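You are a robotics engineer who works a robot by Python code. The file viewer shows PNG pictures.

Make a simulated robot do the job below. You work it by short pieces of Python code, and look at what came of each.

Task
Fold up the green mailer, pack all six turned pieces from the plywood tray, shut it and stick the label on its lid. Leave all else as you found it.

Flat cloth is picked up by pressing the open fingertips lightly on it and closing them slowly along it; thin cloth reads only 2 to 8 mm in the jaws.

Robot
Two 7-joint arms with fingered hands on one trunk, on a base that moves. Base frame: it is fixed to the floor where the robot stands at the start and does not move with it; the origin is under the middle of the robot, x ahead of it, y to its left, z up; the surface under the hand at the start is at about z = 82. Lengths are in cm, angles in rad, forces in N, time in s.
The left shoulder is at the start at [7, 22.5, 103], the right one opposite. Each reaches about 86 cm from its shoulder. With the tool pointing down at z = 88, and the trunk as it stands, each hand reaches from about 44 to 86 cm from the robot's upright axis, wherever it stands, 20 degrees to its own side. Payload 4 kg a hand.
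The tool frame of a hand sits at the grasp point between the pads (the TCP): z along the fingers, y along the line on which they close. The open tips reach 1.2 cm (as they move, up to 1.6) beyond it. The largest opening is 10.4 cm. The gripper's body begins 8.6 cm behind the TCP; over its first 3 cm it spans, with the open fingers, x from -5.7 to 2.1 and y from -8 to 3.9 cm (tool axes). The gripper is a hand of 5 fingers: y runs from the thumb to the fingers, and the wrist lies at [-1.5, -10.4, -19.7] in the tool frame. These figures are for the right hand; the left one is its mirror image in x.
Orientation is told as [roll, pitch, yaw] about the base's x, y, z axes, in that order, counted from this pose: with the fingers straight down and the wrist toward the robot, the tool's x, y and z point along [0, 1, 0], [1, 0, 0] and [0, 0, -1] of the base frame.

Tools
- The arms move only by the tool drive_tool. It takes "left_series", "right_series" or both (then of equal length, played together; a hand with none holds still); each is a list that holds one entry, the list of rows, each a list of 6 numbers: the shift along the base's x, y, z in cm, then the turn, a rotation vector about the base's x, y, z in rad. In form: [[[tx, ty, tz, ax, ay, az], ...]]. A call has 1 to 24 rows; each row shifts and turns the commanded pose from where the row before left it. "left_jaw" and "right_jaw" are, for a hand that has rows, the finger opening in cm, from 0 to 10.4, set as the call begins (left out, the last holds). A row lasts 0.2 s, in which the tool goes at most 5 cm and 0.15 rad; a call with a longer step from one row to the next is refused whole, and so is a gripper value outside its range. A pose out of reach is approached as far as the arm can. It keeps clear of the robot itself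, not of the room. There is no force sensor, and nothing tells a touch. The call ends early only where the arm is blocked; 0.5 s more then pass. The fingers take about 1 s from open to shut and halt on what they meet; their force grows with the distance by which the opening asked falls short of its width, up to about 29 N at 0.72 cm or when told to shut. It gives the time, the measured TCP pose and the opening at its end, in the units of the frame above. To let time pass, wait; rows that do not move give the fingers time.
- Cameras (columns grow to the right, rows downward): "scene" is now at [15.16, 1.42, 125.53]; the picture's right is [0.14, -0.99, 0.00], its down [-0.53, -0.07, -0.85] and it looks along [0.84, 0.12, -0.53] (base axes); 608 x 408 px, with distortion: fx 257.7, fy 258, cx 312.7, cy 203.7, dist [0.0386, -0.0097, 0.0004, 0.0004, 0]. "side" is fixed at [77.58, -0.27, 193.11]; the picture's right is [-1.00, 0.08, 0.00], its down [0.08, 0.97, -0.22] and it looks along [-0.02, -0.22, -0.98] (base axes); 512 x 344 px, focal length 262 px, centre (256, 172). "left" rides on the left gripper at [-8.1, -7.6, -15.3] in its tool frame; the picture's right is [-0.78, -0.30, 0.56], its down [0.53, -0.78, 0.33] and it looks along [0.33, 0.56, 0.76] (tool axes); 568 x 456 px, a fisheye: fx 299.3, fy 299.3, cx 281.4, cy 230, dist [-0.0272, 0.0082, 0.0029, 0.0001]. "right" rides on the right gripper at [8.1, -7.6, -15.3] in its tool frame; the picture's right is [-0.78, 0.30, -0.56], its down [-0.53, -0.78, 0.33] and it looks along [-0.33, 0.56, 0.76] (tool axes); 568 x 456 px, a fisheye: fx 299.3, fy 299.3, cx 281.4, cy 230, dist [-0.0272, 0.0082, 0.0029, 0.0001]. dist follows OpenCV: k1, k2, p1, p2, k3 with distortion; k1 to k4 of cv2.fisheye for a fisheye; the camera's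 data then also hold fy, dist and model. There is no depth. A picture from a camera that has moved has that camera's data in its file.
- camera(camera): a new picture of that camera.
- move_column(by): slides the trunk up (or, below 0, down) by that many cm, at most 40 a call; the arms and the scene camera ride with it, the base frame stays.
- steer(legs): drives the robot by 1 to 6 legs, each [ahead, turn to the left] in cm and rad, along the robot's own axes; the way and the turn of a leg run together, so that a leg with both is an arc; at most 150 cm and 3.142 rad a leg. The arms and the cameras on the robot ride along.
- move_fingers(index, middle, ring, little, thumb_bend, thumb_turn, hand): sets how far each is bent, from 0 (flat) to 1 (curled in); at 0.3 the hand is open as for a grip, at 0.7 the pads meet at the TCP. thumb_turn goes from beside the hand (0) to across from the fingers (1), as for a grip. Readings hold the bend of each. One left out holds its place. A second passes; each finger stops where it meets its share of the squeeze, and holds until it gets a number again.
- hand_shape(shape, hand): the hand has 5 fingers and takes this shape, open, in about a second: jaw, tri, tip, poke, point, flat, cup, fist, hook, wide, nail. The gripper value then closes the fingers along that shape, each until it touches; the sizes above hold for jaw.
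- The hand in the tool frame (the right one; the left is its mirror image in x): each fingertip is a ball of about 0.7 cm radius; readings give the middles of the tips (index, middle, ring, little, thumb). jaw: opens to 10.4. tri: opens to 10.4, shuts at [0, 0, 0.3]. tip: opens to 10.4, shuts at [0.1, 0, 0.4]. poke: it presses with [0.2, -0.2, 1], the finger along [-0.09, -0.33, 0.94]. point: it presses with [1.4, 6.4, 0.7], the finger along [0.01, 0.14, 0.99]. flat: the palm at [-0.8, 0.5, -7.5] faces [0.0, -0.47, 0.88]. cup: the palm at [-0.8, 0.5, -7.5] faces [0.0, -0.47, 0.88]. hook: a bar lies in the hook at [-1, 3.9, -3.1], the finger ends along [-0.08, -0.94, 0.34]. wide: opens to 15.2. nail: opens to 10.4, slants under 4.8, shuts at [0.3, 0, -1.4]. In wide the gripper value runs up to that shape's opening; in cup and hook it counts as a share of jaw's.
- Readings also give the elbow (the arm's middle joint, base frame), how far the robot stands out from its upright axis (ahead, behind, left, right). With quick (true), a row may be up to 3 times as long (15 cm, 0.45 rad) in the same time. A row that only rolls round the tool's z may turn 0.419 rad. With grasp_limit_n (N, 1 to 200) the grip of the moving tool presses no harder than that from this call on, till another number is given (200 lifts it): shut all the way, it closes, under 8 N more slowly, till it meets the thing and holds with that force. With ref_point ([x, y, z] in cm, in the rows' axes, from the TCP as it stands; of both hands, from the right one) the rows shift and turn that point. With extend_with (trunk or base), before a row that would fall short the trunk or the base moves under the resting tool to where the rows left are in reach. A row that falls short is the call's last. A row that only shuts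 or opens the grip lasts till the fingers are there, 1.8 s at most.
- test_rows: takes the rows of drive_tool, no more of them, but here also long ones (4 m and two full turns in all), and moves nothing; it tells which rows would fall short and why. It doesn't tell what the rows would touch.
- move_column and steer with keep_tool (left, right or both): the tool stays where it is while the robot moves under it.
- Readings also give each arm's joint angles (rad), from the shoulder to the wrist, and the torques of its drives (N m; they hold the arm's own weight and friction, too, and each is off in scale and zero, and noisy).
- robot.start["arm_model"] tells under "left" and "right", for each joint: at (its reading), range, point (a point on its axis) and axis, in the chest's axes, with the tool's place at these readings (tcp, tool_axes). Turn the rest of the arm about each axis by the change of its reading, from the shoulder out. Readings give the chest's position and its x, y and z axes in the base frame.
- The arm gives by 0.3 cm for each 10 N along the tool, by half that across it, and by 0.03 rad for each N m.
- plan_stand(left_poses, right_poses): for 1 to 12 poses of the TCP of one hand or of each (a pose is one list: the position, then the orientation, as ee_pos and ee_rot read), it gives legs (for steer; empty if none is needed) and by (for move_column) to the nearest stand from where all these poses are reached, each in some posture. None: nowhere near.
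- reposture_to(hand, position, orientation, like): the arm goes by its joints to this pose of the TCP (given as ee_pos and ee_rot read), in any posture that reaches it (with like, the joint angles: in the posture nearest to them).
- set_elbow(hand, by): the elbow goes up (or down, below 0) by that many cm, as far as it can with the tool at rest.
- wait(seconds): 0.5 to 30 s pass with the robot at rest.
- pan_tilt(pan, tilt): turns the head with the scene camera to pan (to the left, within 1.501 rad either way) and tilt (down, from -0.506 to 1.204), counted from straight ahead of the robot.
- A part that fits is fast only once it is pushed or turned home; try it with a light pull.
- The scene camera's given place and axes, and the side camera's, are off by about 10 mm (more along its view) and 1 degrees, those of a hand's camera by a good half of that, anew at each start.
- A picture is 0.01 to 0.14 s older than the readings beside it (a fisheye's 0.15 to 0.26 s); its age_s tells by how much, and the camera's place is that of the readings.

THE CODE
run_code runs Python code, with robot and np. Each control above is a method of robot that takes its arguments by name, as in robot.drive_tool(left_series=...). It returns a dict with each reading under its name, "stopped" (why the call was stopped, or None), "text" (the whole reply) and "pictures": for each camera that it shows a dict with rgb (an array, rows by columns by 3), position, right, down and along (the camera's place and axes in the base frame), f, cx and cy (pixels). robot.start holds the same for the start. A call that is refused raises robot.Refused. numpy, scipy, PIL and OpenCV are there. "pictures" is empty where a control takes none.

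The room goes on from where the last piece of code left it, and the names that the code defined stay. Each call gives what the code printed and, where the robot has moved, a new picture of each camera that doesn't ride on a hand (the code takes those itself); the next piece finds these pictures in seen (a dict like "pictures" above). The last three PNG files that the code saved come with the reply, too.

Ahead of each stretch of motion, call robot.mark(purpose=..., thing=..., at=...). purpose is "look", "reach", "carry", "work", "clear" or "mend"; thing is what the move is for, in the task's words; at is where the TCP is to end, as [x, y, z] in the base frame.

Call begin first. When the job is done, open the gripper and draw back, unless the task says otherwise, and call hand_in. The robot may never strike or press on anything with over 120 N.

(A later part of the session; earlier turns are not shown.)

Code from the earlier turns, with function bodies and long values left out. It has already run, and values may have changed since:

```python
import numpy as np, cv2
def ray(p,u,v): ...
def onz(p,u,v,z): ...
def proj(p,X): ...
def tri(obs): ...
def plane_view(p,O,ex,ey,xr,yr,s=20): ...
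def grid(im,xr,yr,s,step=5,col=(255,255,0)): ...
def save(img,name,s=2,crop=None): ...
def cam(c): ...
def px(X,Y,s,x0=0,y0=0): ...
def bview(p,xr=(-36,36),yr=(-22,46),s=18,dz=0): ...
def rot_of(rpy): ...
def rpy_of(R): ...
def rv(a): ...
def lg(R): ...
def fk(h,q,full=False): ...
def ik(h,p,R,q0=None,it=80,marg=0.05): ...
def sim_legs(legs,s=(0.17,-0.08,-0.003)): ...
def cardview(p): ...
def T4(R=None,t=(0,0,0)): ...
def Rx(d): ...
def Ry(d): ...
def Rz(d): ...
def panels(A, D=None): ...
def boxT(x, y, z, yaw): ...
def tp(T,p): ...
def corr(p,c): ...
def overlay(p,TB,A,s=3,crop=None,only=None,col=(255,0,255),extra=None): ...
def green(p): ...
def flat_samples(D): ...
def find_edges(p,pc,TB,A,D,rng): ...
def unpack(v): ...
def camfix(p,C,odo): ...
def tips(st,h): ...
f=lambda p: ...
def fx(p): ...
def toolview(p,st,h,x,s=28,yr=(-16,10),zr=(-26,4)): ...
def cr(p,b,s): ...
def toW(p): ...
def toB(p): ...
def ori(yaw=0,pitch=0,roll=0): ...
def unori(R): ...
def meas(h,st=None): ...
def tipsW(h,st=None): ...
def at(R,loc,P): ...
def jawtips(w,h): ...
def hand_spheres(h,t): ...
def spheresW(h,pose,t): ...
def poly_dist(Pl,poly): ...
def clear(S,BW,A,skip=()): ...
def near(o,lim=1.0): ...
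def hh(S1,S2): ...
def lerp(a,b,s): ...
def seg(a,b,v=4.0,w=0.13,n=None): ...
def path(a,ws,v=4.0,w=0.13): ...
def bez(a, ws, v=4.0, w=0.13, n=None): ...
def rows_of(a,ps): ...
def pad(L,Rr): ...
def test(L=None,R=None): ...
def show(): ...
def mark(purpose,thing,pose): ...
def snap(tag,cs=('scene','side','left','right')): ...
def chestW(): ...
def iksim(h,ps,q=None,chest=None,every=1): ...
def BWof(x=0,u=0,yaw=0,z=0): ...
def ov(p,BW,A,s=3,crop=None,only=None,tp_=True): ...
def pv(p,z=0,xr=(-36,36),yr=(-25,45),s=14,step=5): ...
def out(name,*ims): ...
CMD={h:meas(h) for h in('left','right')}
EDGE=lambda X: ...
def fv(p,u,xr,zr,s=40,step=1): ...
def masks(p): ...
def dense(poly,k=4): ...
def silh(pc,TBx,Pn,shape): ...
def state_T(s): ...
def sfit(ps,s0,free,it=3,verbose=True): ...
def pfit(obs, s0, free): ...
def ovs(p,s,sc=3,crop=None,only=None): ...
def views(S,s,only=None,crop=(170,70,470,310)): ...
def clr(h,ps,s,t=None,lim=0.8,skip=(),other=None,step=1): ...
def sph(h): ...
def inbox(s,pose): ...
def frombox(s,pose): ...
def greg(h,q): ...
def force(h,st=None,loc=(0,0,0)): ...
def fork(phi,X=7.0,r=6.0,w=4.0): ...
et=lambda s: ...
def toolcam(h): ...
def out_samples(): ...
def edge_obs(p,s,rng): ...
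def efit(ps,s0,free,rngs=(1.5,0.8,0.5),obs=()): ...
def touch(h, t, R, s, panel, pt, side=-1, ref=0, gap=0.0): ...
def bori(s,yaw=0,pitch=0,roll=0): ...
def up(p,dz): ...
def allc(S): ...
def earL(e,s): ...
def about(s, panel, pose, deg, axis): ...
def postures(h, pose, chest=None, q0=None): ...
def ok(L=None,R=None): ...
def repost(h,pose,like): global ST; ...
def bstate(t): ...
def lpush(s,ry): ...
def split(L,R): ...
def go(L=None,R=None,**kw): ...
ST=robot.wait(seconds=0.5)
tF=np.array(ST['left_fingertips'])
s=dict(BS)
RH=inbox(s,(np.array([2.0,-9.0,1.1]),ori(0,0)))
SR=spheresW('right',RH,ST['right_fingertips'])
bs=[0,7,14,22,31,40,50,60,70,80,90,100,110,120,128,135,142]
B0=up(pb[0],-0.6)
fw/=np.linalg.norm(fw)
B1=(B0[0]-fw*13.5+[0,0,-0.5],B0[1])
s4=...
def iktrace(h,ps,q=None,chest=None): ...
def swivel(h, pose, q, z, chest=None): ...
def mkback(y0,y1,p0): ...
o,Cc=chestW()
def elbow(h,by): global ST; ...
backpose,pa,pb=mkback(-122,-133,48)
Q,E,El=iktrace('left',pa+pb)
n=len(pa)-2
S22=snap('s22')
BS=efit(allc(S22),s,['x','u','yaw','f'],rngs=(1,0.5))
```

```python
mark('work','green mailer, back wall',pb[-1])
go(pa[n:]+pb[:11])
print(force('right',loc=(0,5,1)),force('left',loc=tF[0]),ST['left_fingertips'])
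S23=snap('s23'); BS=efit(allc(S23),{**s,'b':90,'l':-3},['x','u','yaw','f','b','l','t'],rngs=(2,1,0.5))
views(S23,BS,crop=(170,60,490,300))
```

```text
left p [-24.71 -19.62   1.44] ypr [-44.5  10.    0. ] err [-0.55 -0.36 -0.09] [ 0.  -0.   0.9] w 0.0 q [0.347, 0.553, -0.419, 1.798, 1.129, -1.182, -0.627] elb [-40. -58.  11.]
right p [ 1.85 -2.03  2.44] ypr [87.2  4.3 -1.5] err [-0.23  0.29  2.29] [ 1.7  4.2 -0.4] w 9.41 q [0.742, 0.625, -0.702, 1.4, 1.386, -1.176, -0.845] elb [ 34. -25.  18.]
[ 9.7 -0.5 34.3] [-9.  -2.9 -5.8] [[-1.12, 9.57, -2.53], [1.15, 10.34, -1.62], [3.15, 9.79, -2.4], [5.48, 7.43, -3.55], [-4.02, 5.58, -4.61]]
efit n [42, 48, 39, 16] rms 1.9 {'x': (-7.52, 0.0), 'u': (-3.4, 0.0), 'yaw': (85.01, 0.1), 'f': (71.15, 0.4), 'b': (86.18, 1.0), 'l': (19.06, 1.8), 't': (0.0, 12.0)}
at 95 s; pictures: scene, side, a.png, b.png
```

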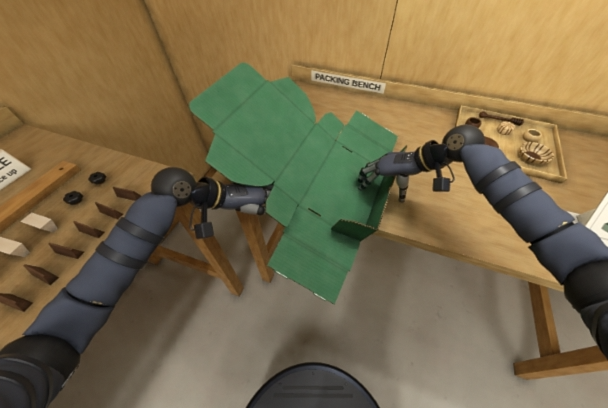

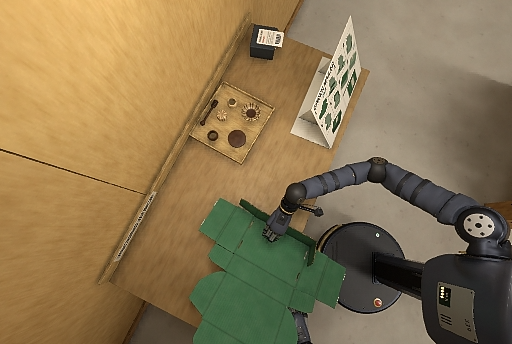

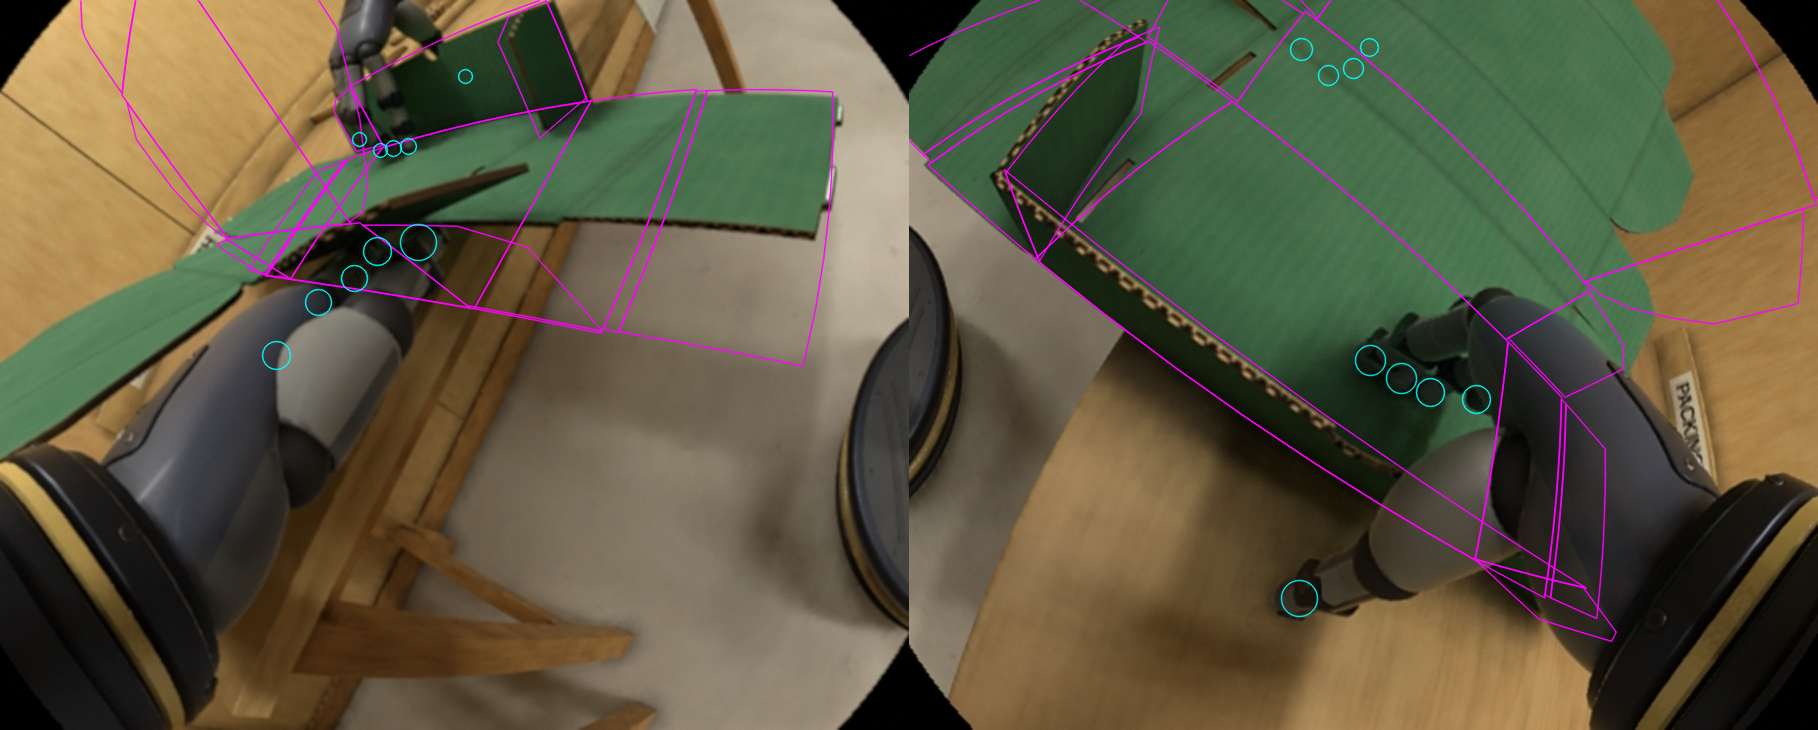

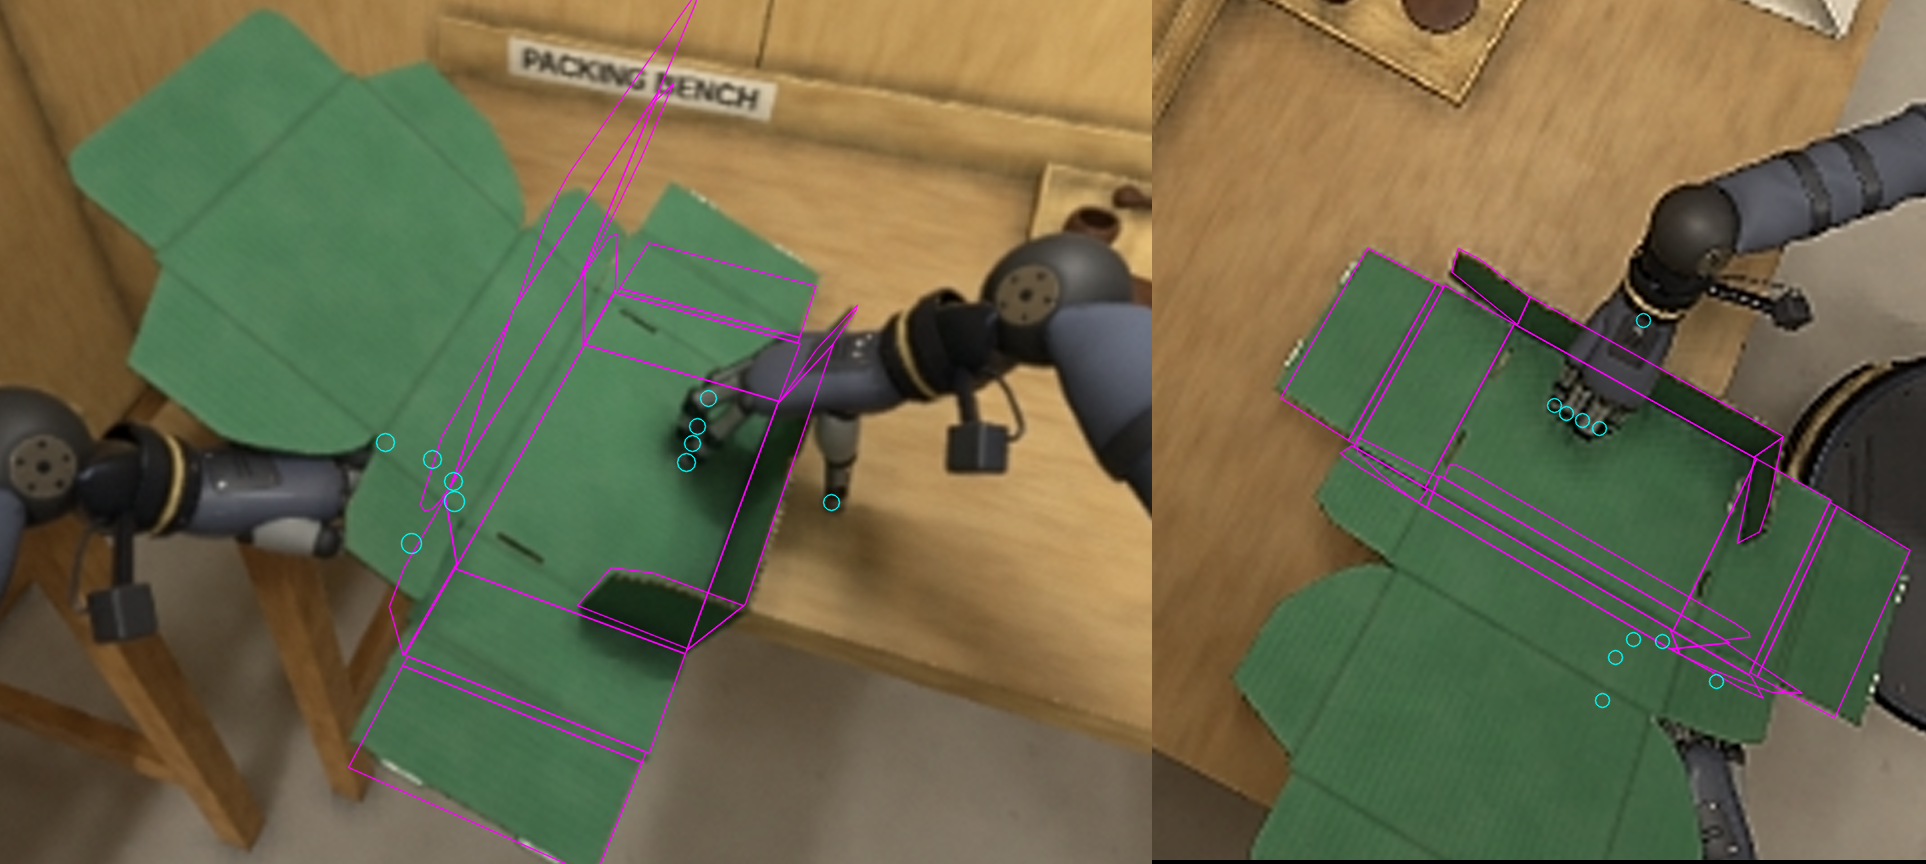

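```python
def tilt(s,rx):
    q=dict(s); q['rx']=rx; q['z']=8.6*np.sin(np.radians(rx)); return q
B23=sfit(allc(S23),{**tilt(BS,16),'f':82,'b':28,'l':-8,'t':0},['x','u','z','yaw','rx','b','l'],it=2)
B23=efit(allc(S23),B23,['x','u','z','yaw','rx','f','b','l','t','ebL','oL'],rngs=(1.5,0.8,0.5))
print([frombox(B23,(t,np.eye(3)))[0].round(1) for t in tipsW('left')],near(clear(sph('left'),state_T(B23),B23)))
views(S23,B23,crop=(170,60,490,300))
```

```text
sfit 6234 -> 4786 {'x': -7.29, 'u': -3.75, 'z': 2.55, 'yaw': 85.37, 'rx': 17.26, 'b': 25.77, 'l': -8.42}
efit n [108, 71, 80, 44] rms 1.46 {'x': (-6.69, 0.0), 'u': (-3.74, 0.0), 'z': (3.96, 0.0), 'yaw': (85.4, 0.1), 'rx': (21.25, 0.3), 'f': (95.25, 0.5), 'b': (6.14, 1.0), 'l': (8.52, 0.9), 't': (-2.8, 0.9), 'ebL': (0.74, 2.1), 'oL': (-6.65, 0.4)}
[array([-11.1,  10. ,  -2.1]), array([-8.9, 10.8, -3.3]), array([-8.2, 12.9, -3.3]), array([-8.6, 16.3, -3.9]), array([-16.3,  11. ,  -1.1])] {'ebL': (-0.8, 20), 'dL': (0.0, 20), 'b': (0.6, 10)}
at 95 s; pictures: a.png, b.png
```

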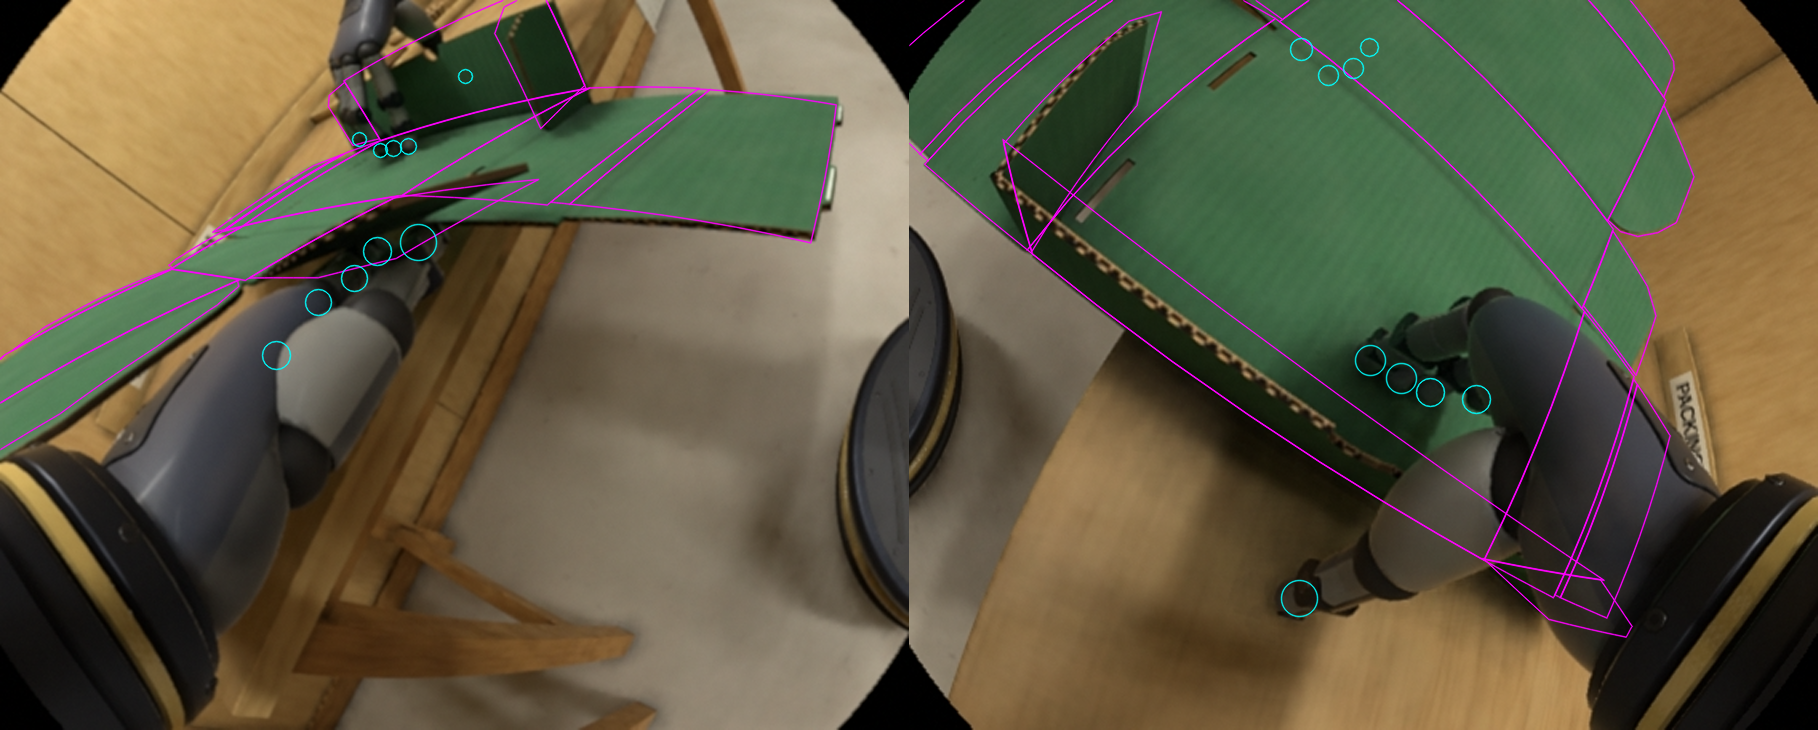

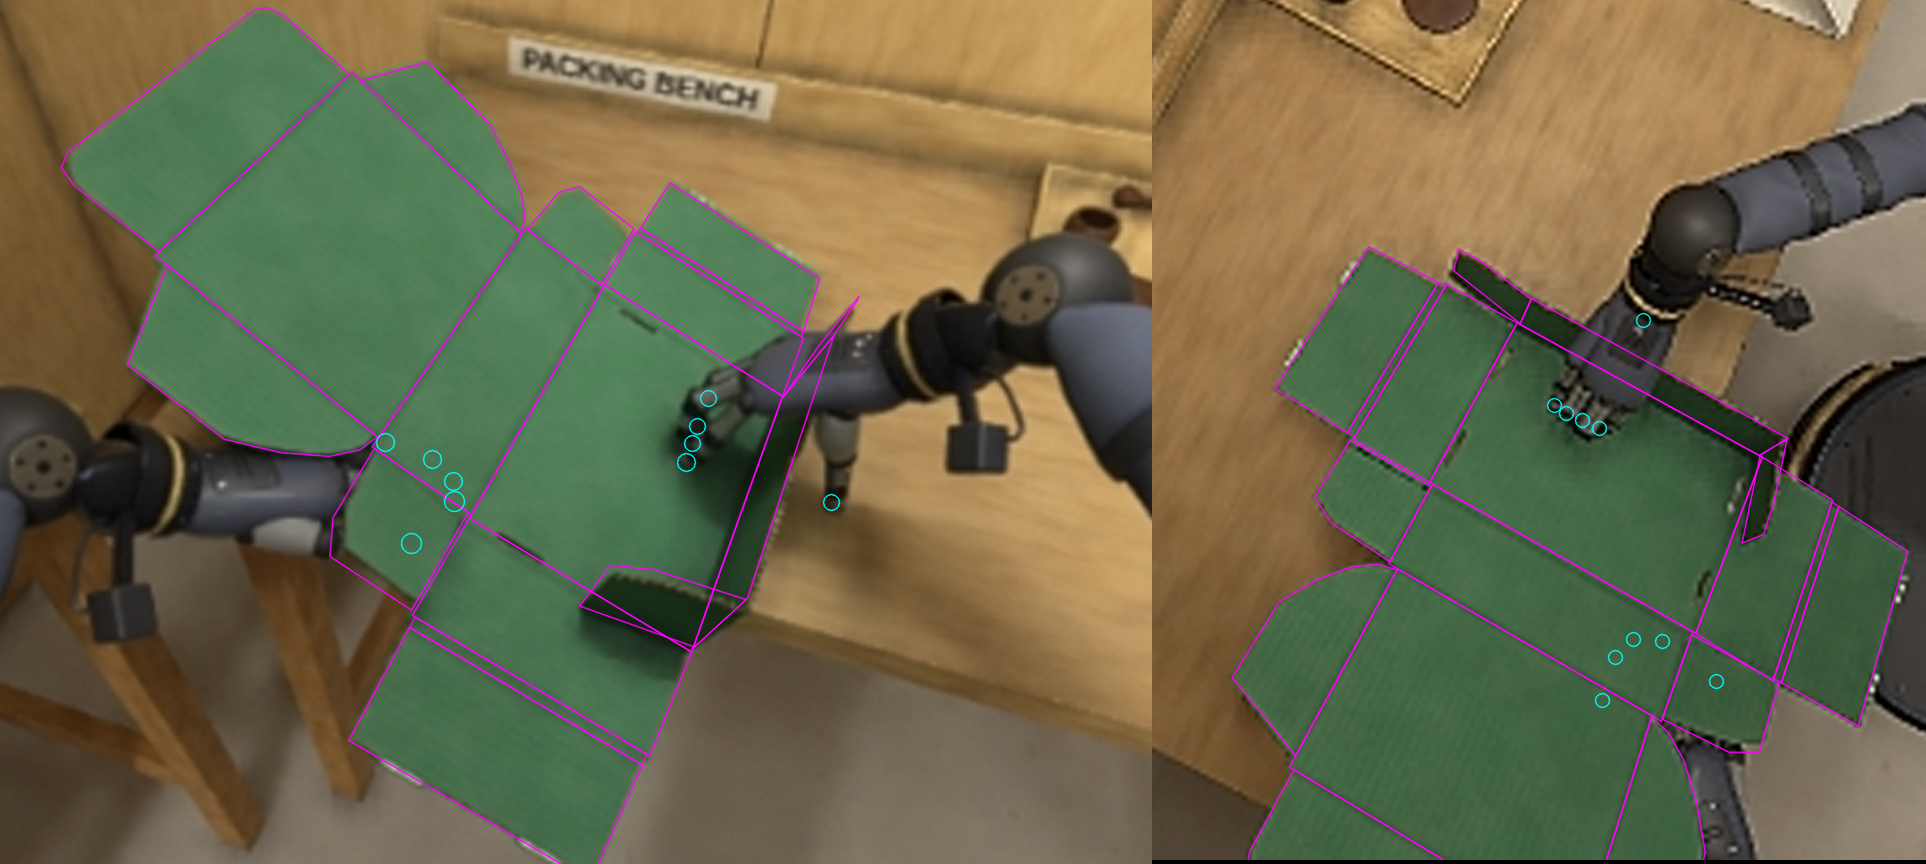

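```python
def backpose(b,r,s):
    R=bori(s,np.interp(b,[0,40,90,145],[-122,-126,-133,-133]),np.interp(b,[0,30,90,145],[48,34,10,-2])); q={**s,'b':b,'l':0}
    return touch('left',tF,R,q,'b',(-10.0,r)) if r<7.75 else touch('left',tF,R,q,'l',(-9.7,r-7.75))
s={**s,'x':-7.2,'u':-3.8,'yaw':86}
p1=backpose(38,9.8,s); print(frombox(s,(p1[0]+p1[1]@tF[0],p1[1]))[0],near(clear(spheresW('left',p1,tF),state_T(s),{**s,'b':38}),1))
c=CMD['left']; ia=c[0]+c[1]@tF[0]; ib=p1[0]+p1[1]@tF[0]
pm=[at(lerp(c,p1,t)[1],tF[0],ia+(ib-ia)*t) for t in np.linspace(0,1,7)[1:]]
mark('mend','green mailer, back wall',p1)
go(pm,seg(CMD['right'],up(CMD['right'],-0.4),n=len(pm)))
print(force('right',loc=(0,5,1)),force('left',loc=tF[0]))
S24=snap('s24'); B24=sfit(allc(S24),{**s,'b':36,'l':2},['x','u','yaw','b','l'],it=2); B24=efit(allc(S24),B24,['x','u','yaw','f','b','l','t'],rngs=(1,0.5))
views(S24,B24,crop=(170,60,490,300))
```

```text
[-9.7   16.907  5.285] {'l': (-0.0, 0), 'dL': (0.4, 4)}
left p [-30.28 -16.81  -1.79] ypr [-39.5  30.5   0.5] err [-0.21 -0.04  0.02] [0.1 0.5 0.3] w 9.6 q [0.208, 0.496, -0.194, 1.517, 1.553, -0.962, -1.19] elb [-37. -61.   9.]
right p [ 1.77 -1.91  1.31] ypr [87.1  3.6 -1.2] err [-0.31  0.41  1.56] [ 1.4  3.6 -0.6] w 9.75 q [0.737, 0.614, -0.712, 1.384, 1.374, -1.169, -0.848] elb [ 34. -25.  18.]
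[ 3.7  2.  24.4] [-1.4 -0.4 -5.9]
sfit 14546 -> 7800 {'x': -8.03, 'u': -3.17, 'yaw': 83.34, 'b': 39.09, 'l': -6.96}
efit n [63, 68, 92, 29] rms 1.78 {'x': (-8.23, 0.0), 'u': (-3.06, 0.0), 'yaw': (83.44, 0.1), 'f': (72.8, 0.4), 'b': (45.11, 0.4), 'l': (-15.39, 0.6), 't': (0.27, 0.7)}
at 96 s; pictures: scene, side, a.png, b.png
```

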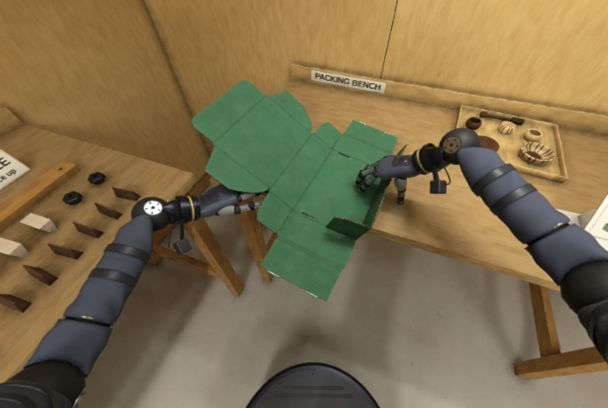

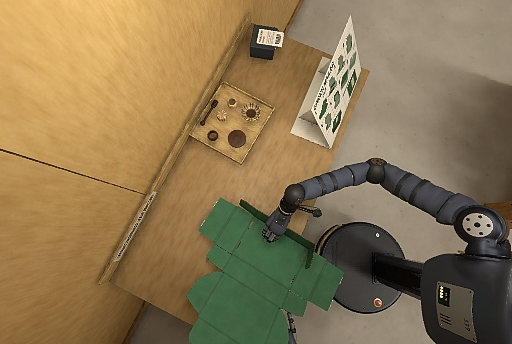

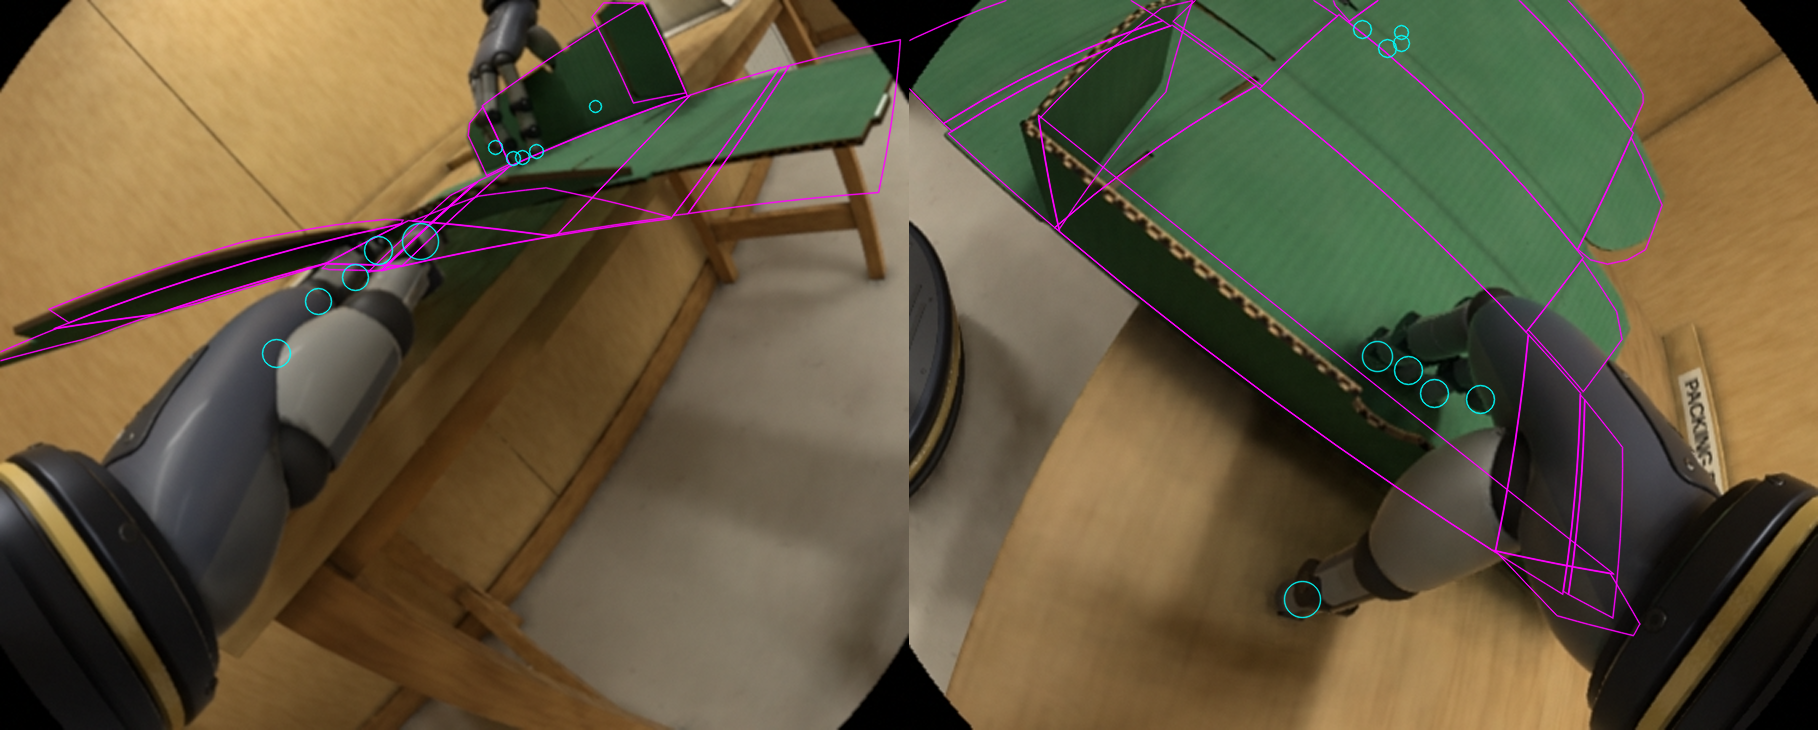

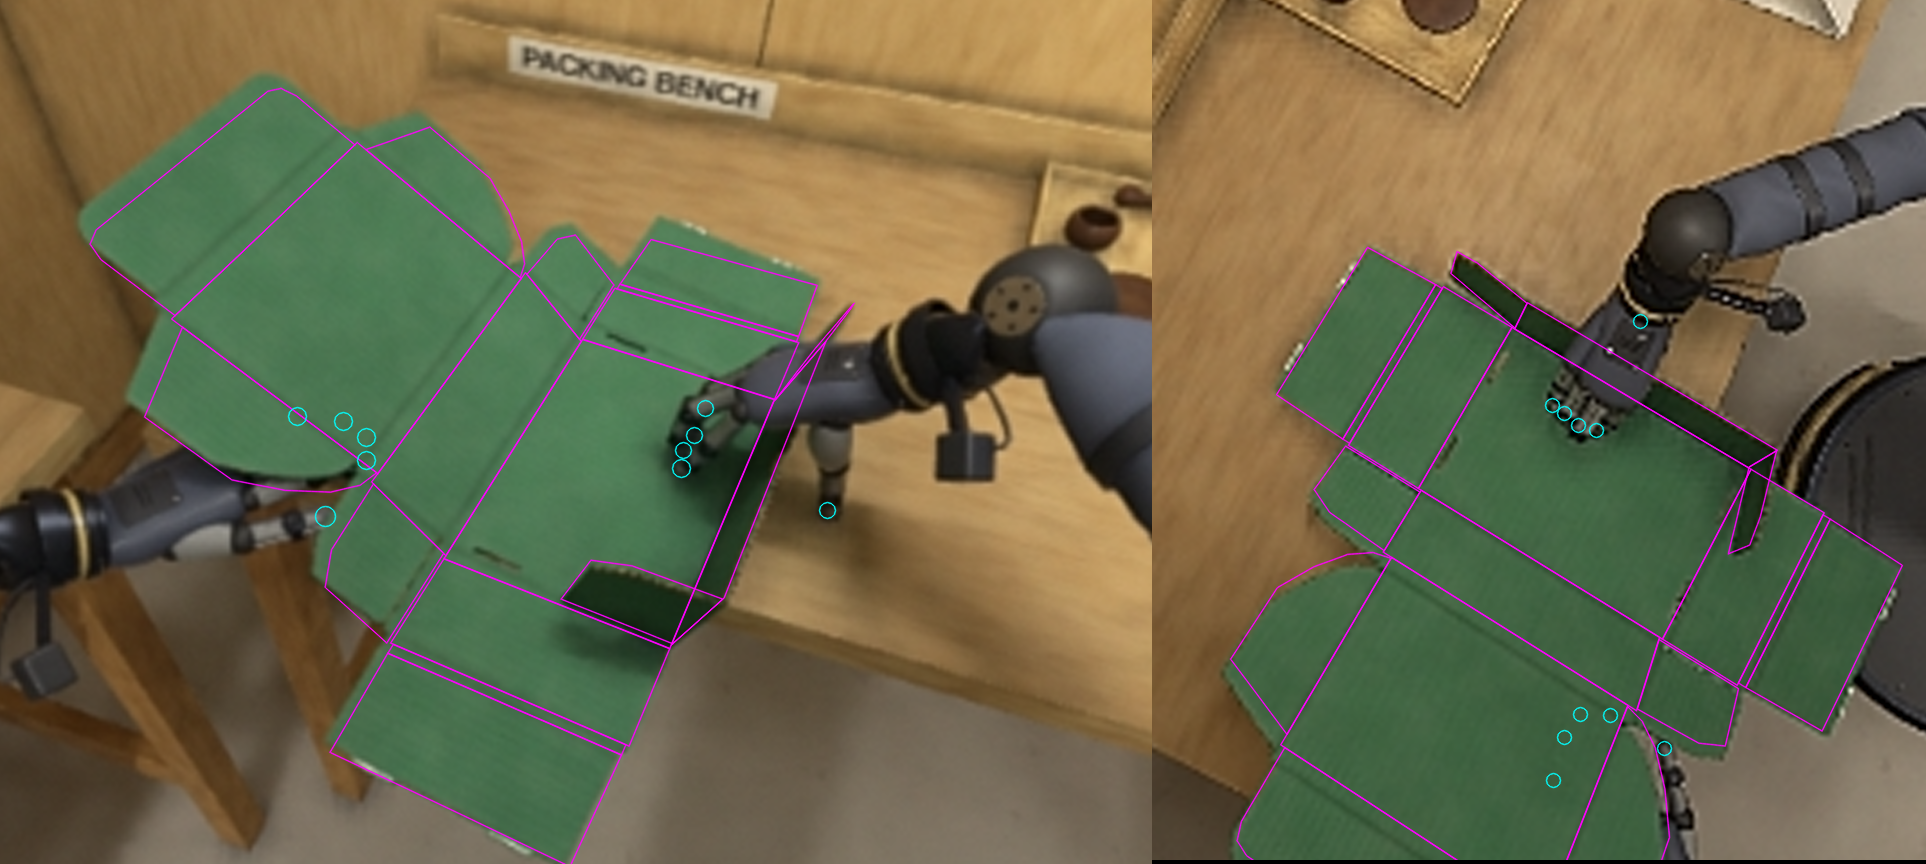

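```python
s={**s,'x':-8.1,'u':-3.1,'yaw':83.5,'f':80}
ks=[(38,11.5),(40,13),(45,14),(52,14),(59,13.7),(66,13.2)]
pm=[backpose(b,r,s) for b,r in ks]
Q,E,El=iktrace('left',pm+[backpose(b,r,s) for b,r in((80,12),(95,10),(110,8),(125,6.6),(140,6))]); print(E.max(),Q[:,5].max(),Q[-1])
mark('work','green mailer, back wall',pm[-1])
go(pm)
print(force('right',loc=(0,5,1)),force('left',loc=tF[0]))
S25=snap('s25'); B25=sfit(allc(S25),{**s,'b':60,'l':8},['x','u','yaw','b','l'],it=2); B25=efit(allc(S25),B25,['x','u','yaw','f','b','l','t'],rngs=(1,0.5))
views(S25,B25,crop=(170,40,490,280))
```

```text
0.004024132673351678 -1.061002541973878 [ 0.583  0.504 -0.646  1.725  1.058 -1.329 -0.499]
left p [-30.75 -15.83   6.21] ypr [-45.8  19.9   0.2] err [-0.11 -0.05  0.17] [ 0.4 -0.1  0.3] w 0.0 q [0.45, 0.606, -0.318, 1.616, 1.433, -1.171, -0.866] elb [-42. -56.  14.]
right p [ 1.69 -2.02  0.99] ypr [87.3  2.3 -1. ] err [-0.39  0.3   1.24] [ 1.1  2.3 -0.4] w 9.51 q [0.745, 0.607, -0.726, 1.375, 1.36, -1.178, -0.84] elb [ 34. -25.  18.]
[-0.9  1.9 17.3] [-1.8  0.7 -0.4]
sfit 11669 -> 2806 {'x': -7.51, 'u': -3.77, 'yaw': 85.42, 'b': 60.25, 'l': 5.59}
efit n [118, 92, 88, 45] rms 1.09 {'x': (-7.64, 0.0), 'u': (-3.7, 0.0), 'yaw': (85.8, 0.0), 'f': (80.26, 0.3), 'b': (60.84, 0.4), 'l': (5.36, 0.6), 't': (0.39, 0.7)}
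at 98 s; pictures: scene, side, a.png, b.png
```

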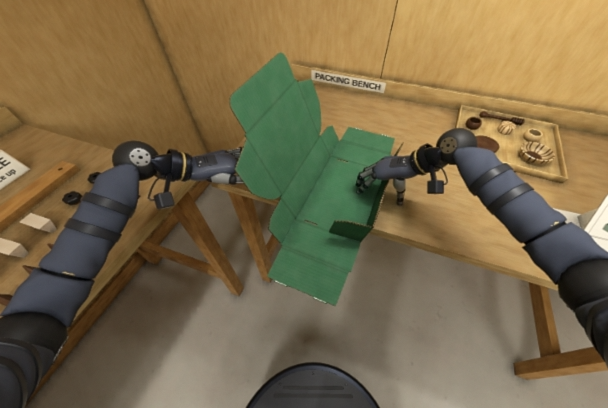

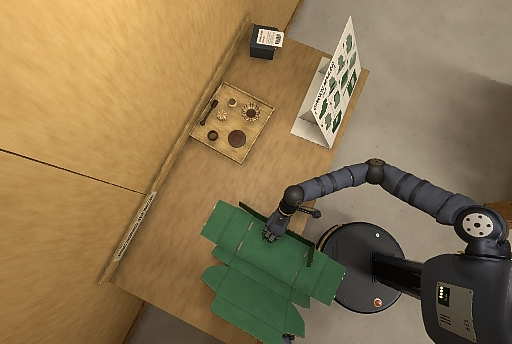

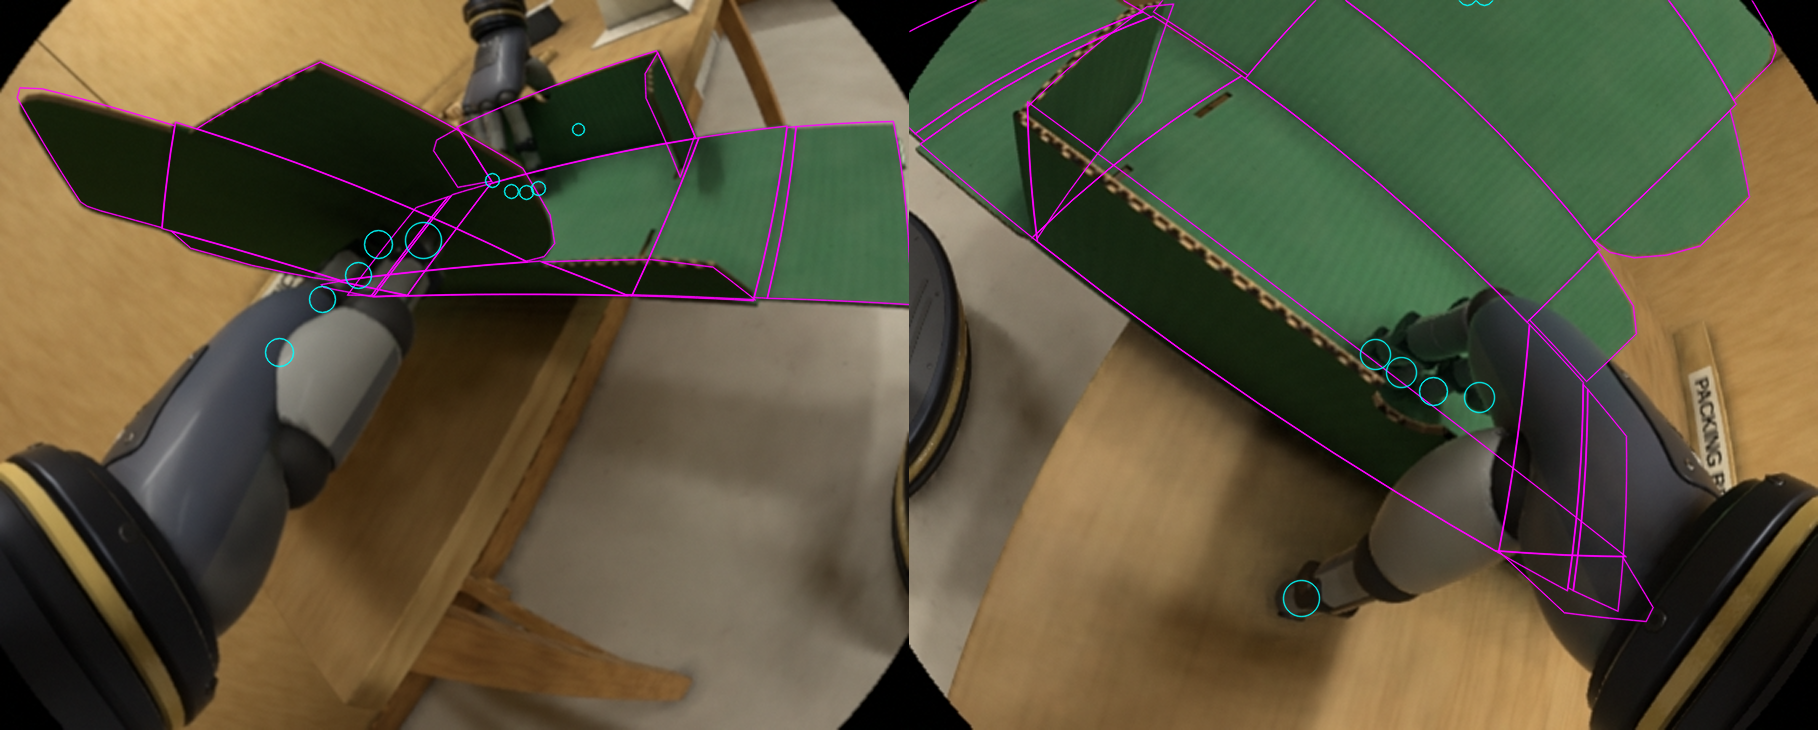

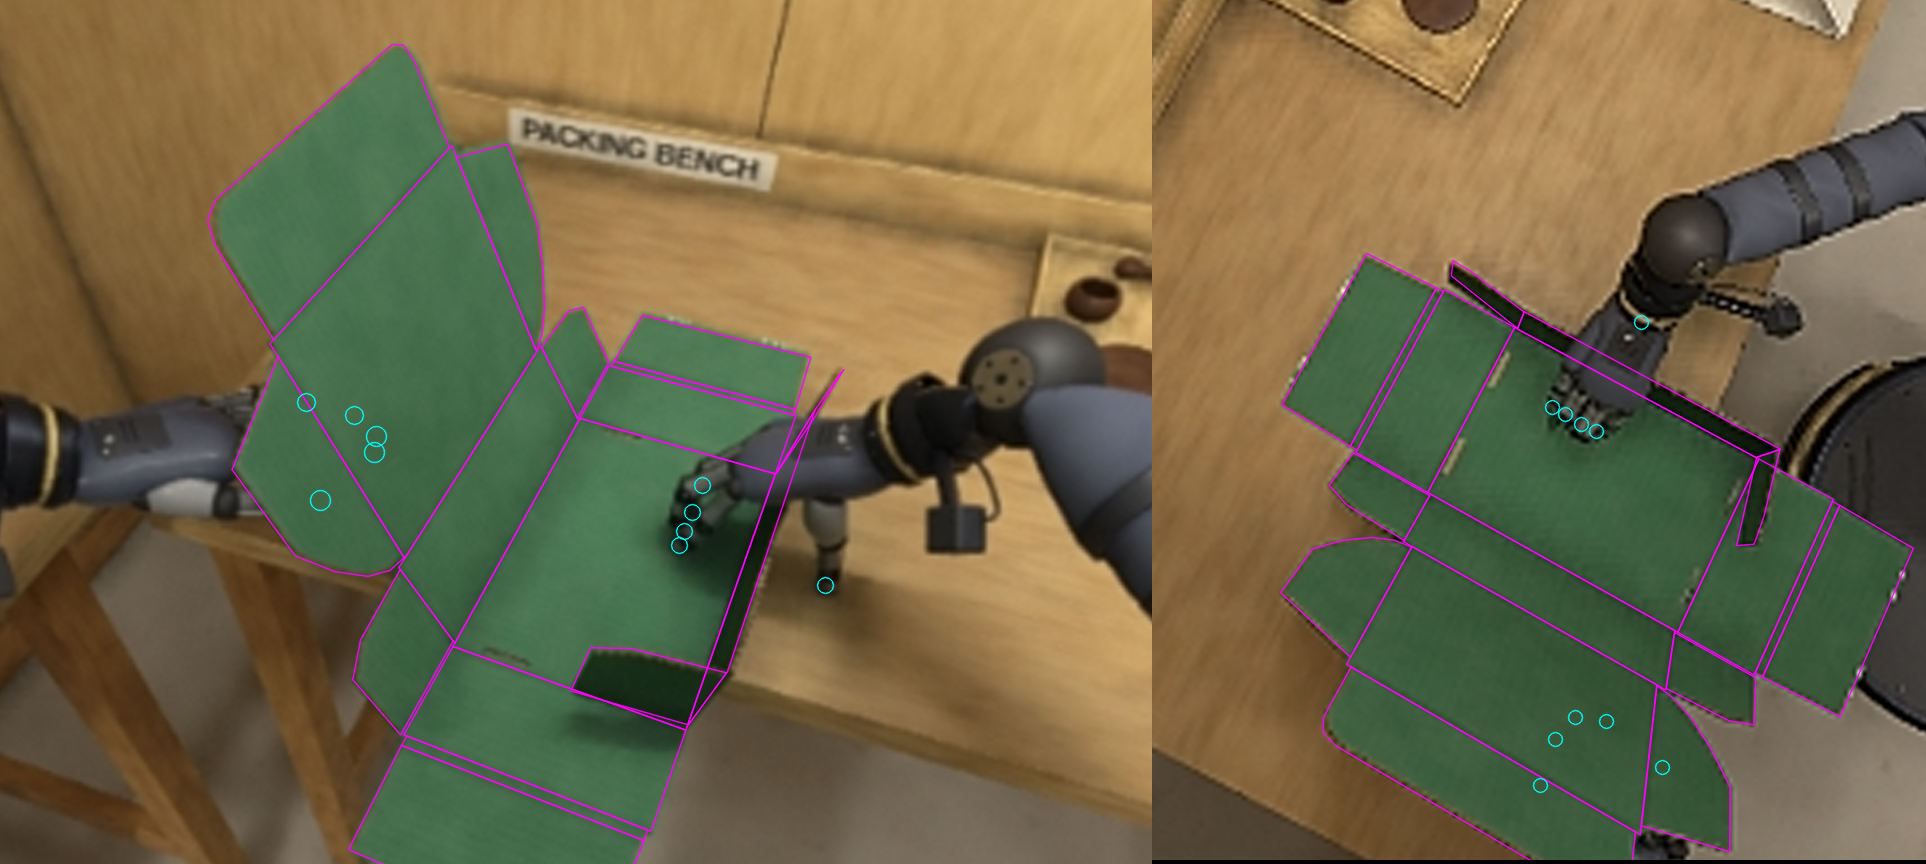

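```python
s={**BS,**{k:B25[k] for k in('x','u','yaw','f')}}
ks=[(73,12.5),(81,11.6),(90,10.5),(99,9.4),(108,8.3),(117,7.2),(126,6.5),(135,6.1)]
pm=[backpose(b,r,s) for b,r in ks]
mark('work','green mailer, back wall',pm[-1])
go(pm)
print(force('right',loc=(0,5,1)),force('left',loc=tF[0]))
S26=snap('s26'); B26=sfit(allc(S26),{**s,'b':132,'l':3},['x','u','yaw','b','l'],it=2); B26=efit(allc(S26),B26,['x','u','yaw','b','l','t','ebL','ebR'],rngs=(1,0.5))
views(S26,B26,crop=(200,60,520,300)); print(near(clear(sph('right'),state_T(B26),B26),3),near(clear(sph('left'),state_T(B26),B26),2))
```

```text
left p [-21.07 -19.01   2.74] ypr [-47.3   1.2   0. ] err [ 0.06 -0.14  0.38] [ 0.7 -0.7 -0.1] w 0.0 q [0.518, 0.52, -0.609, 1.813, 1.026, -1.309, -0.438] elb [-40. -53.  13.]
right p [ 1.73 -2.08  1.01] ypr [87.5  2.2 -0.9] err [-0.35  0.24  1.26] [ 0.9  2.1 -0.2] w 9.08 q [0.747, 0.606, -0.728, 1.374, 1.358, -1.183, -0.838] elb [ 34. -25.  18.]
[ 0.8 -0.2 17.2] [1.5 1.  4.1]
sfit 4639 -> 1599 {'x': -7.49, 'u': -4.15, 'yaw': 86.43, 'b': 130.24, 'l': 0.68}
efit n [131, 95, 79, 27] rms 1.08 {'x': (-7.55, 0.0), 'u': (-3.99, 0.0), 'yaw': (86.73, 0.1), 'b': (132.02, 0.4), 'l': (-0.79, 0.7), 't': (-1.02, 0.8), 'ebL': (0.36, 0.8), 'ebR': (0.12, 0.7)}
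{'table': (0.1, 4), 'base': (0.1, 1), 'f': (0.9, 20)} {'b': (0.1, 0), 'l': (0.3, 0), 'dL': (1.7, 0)}
at 100 s; pictures: scene, side, a.png, b.png
```

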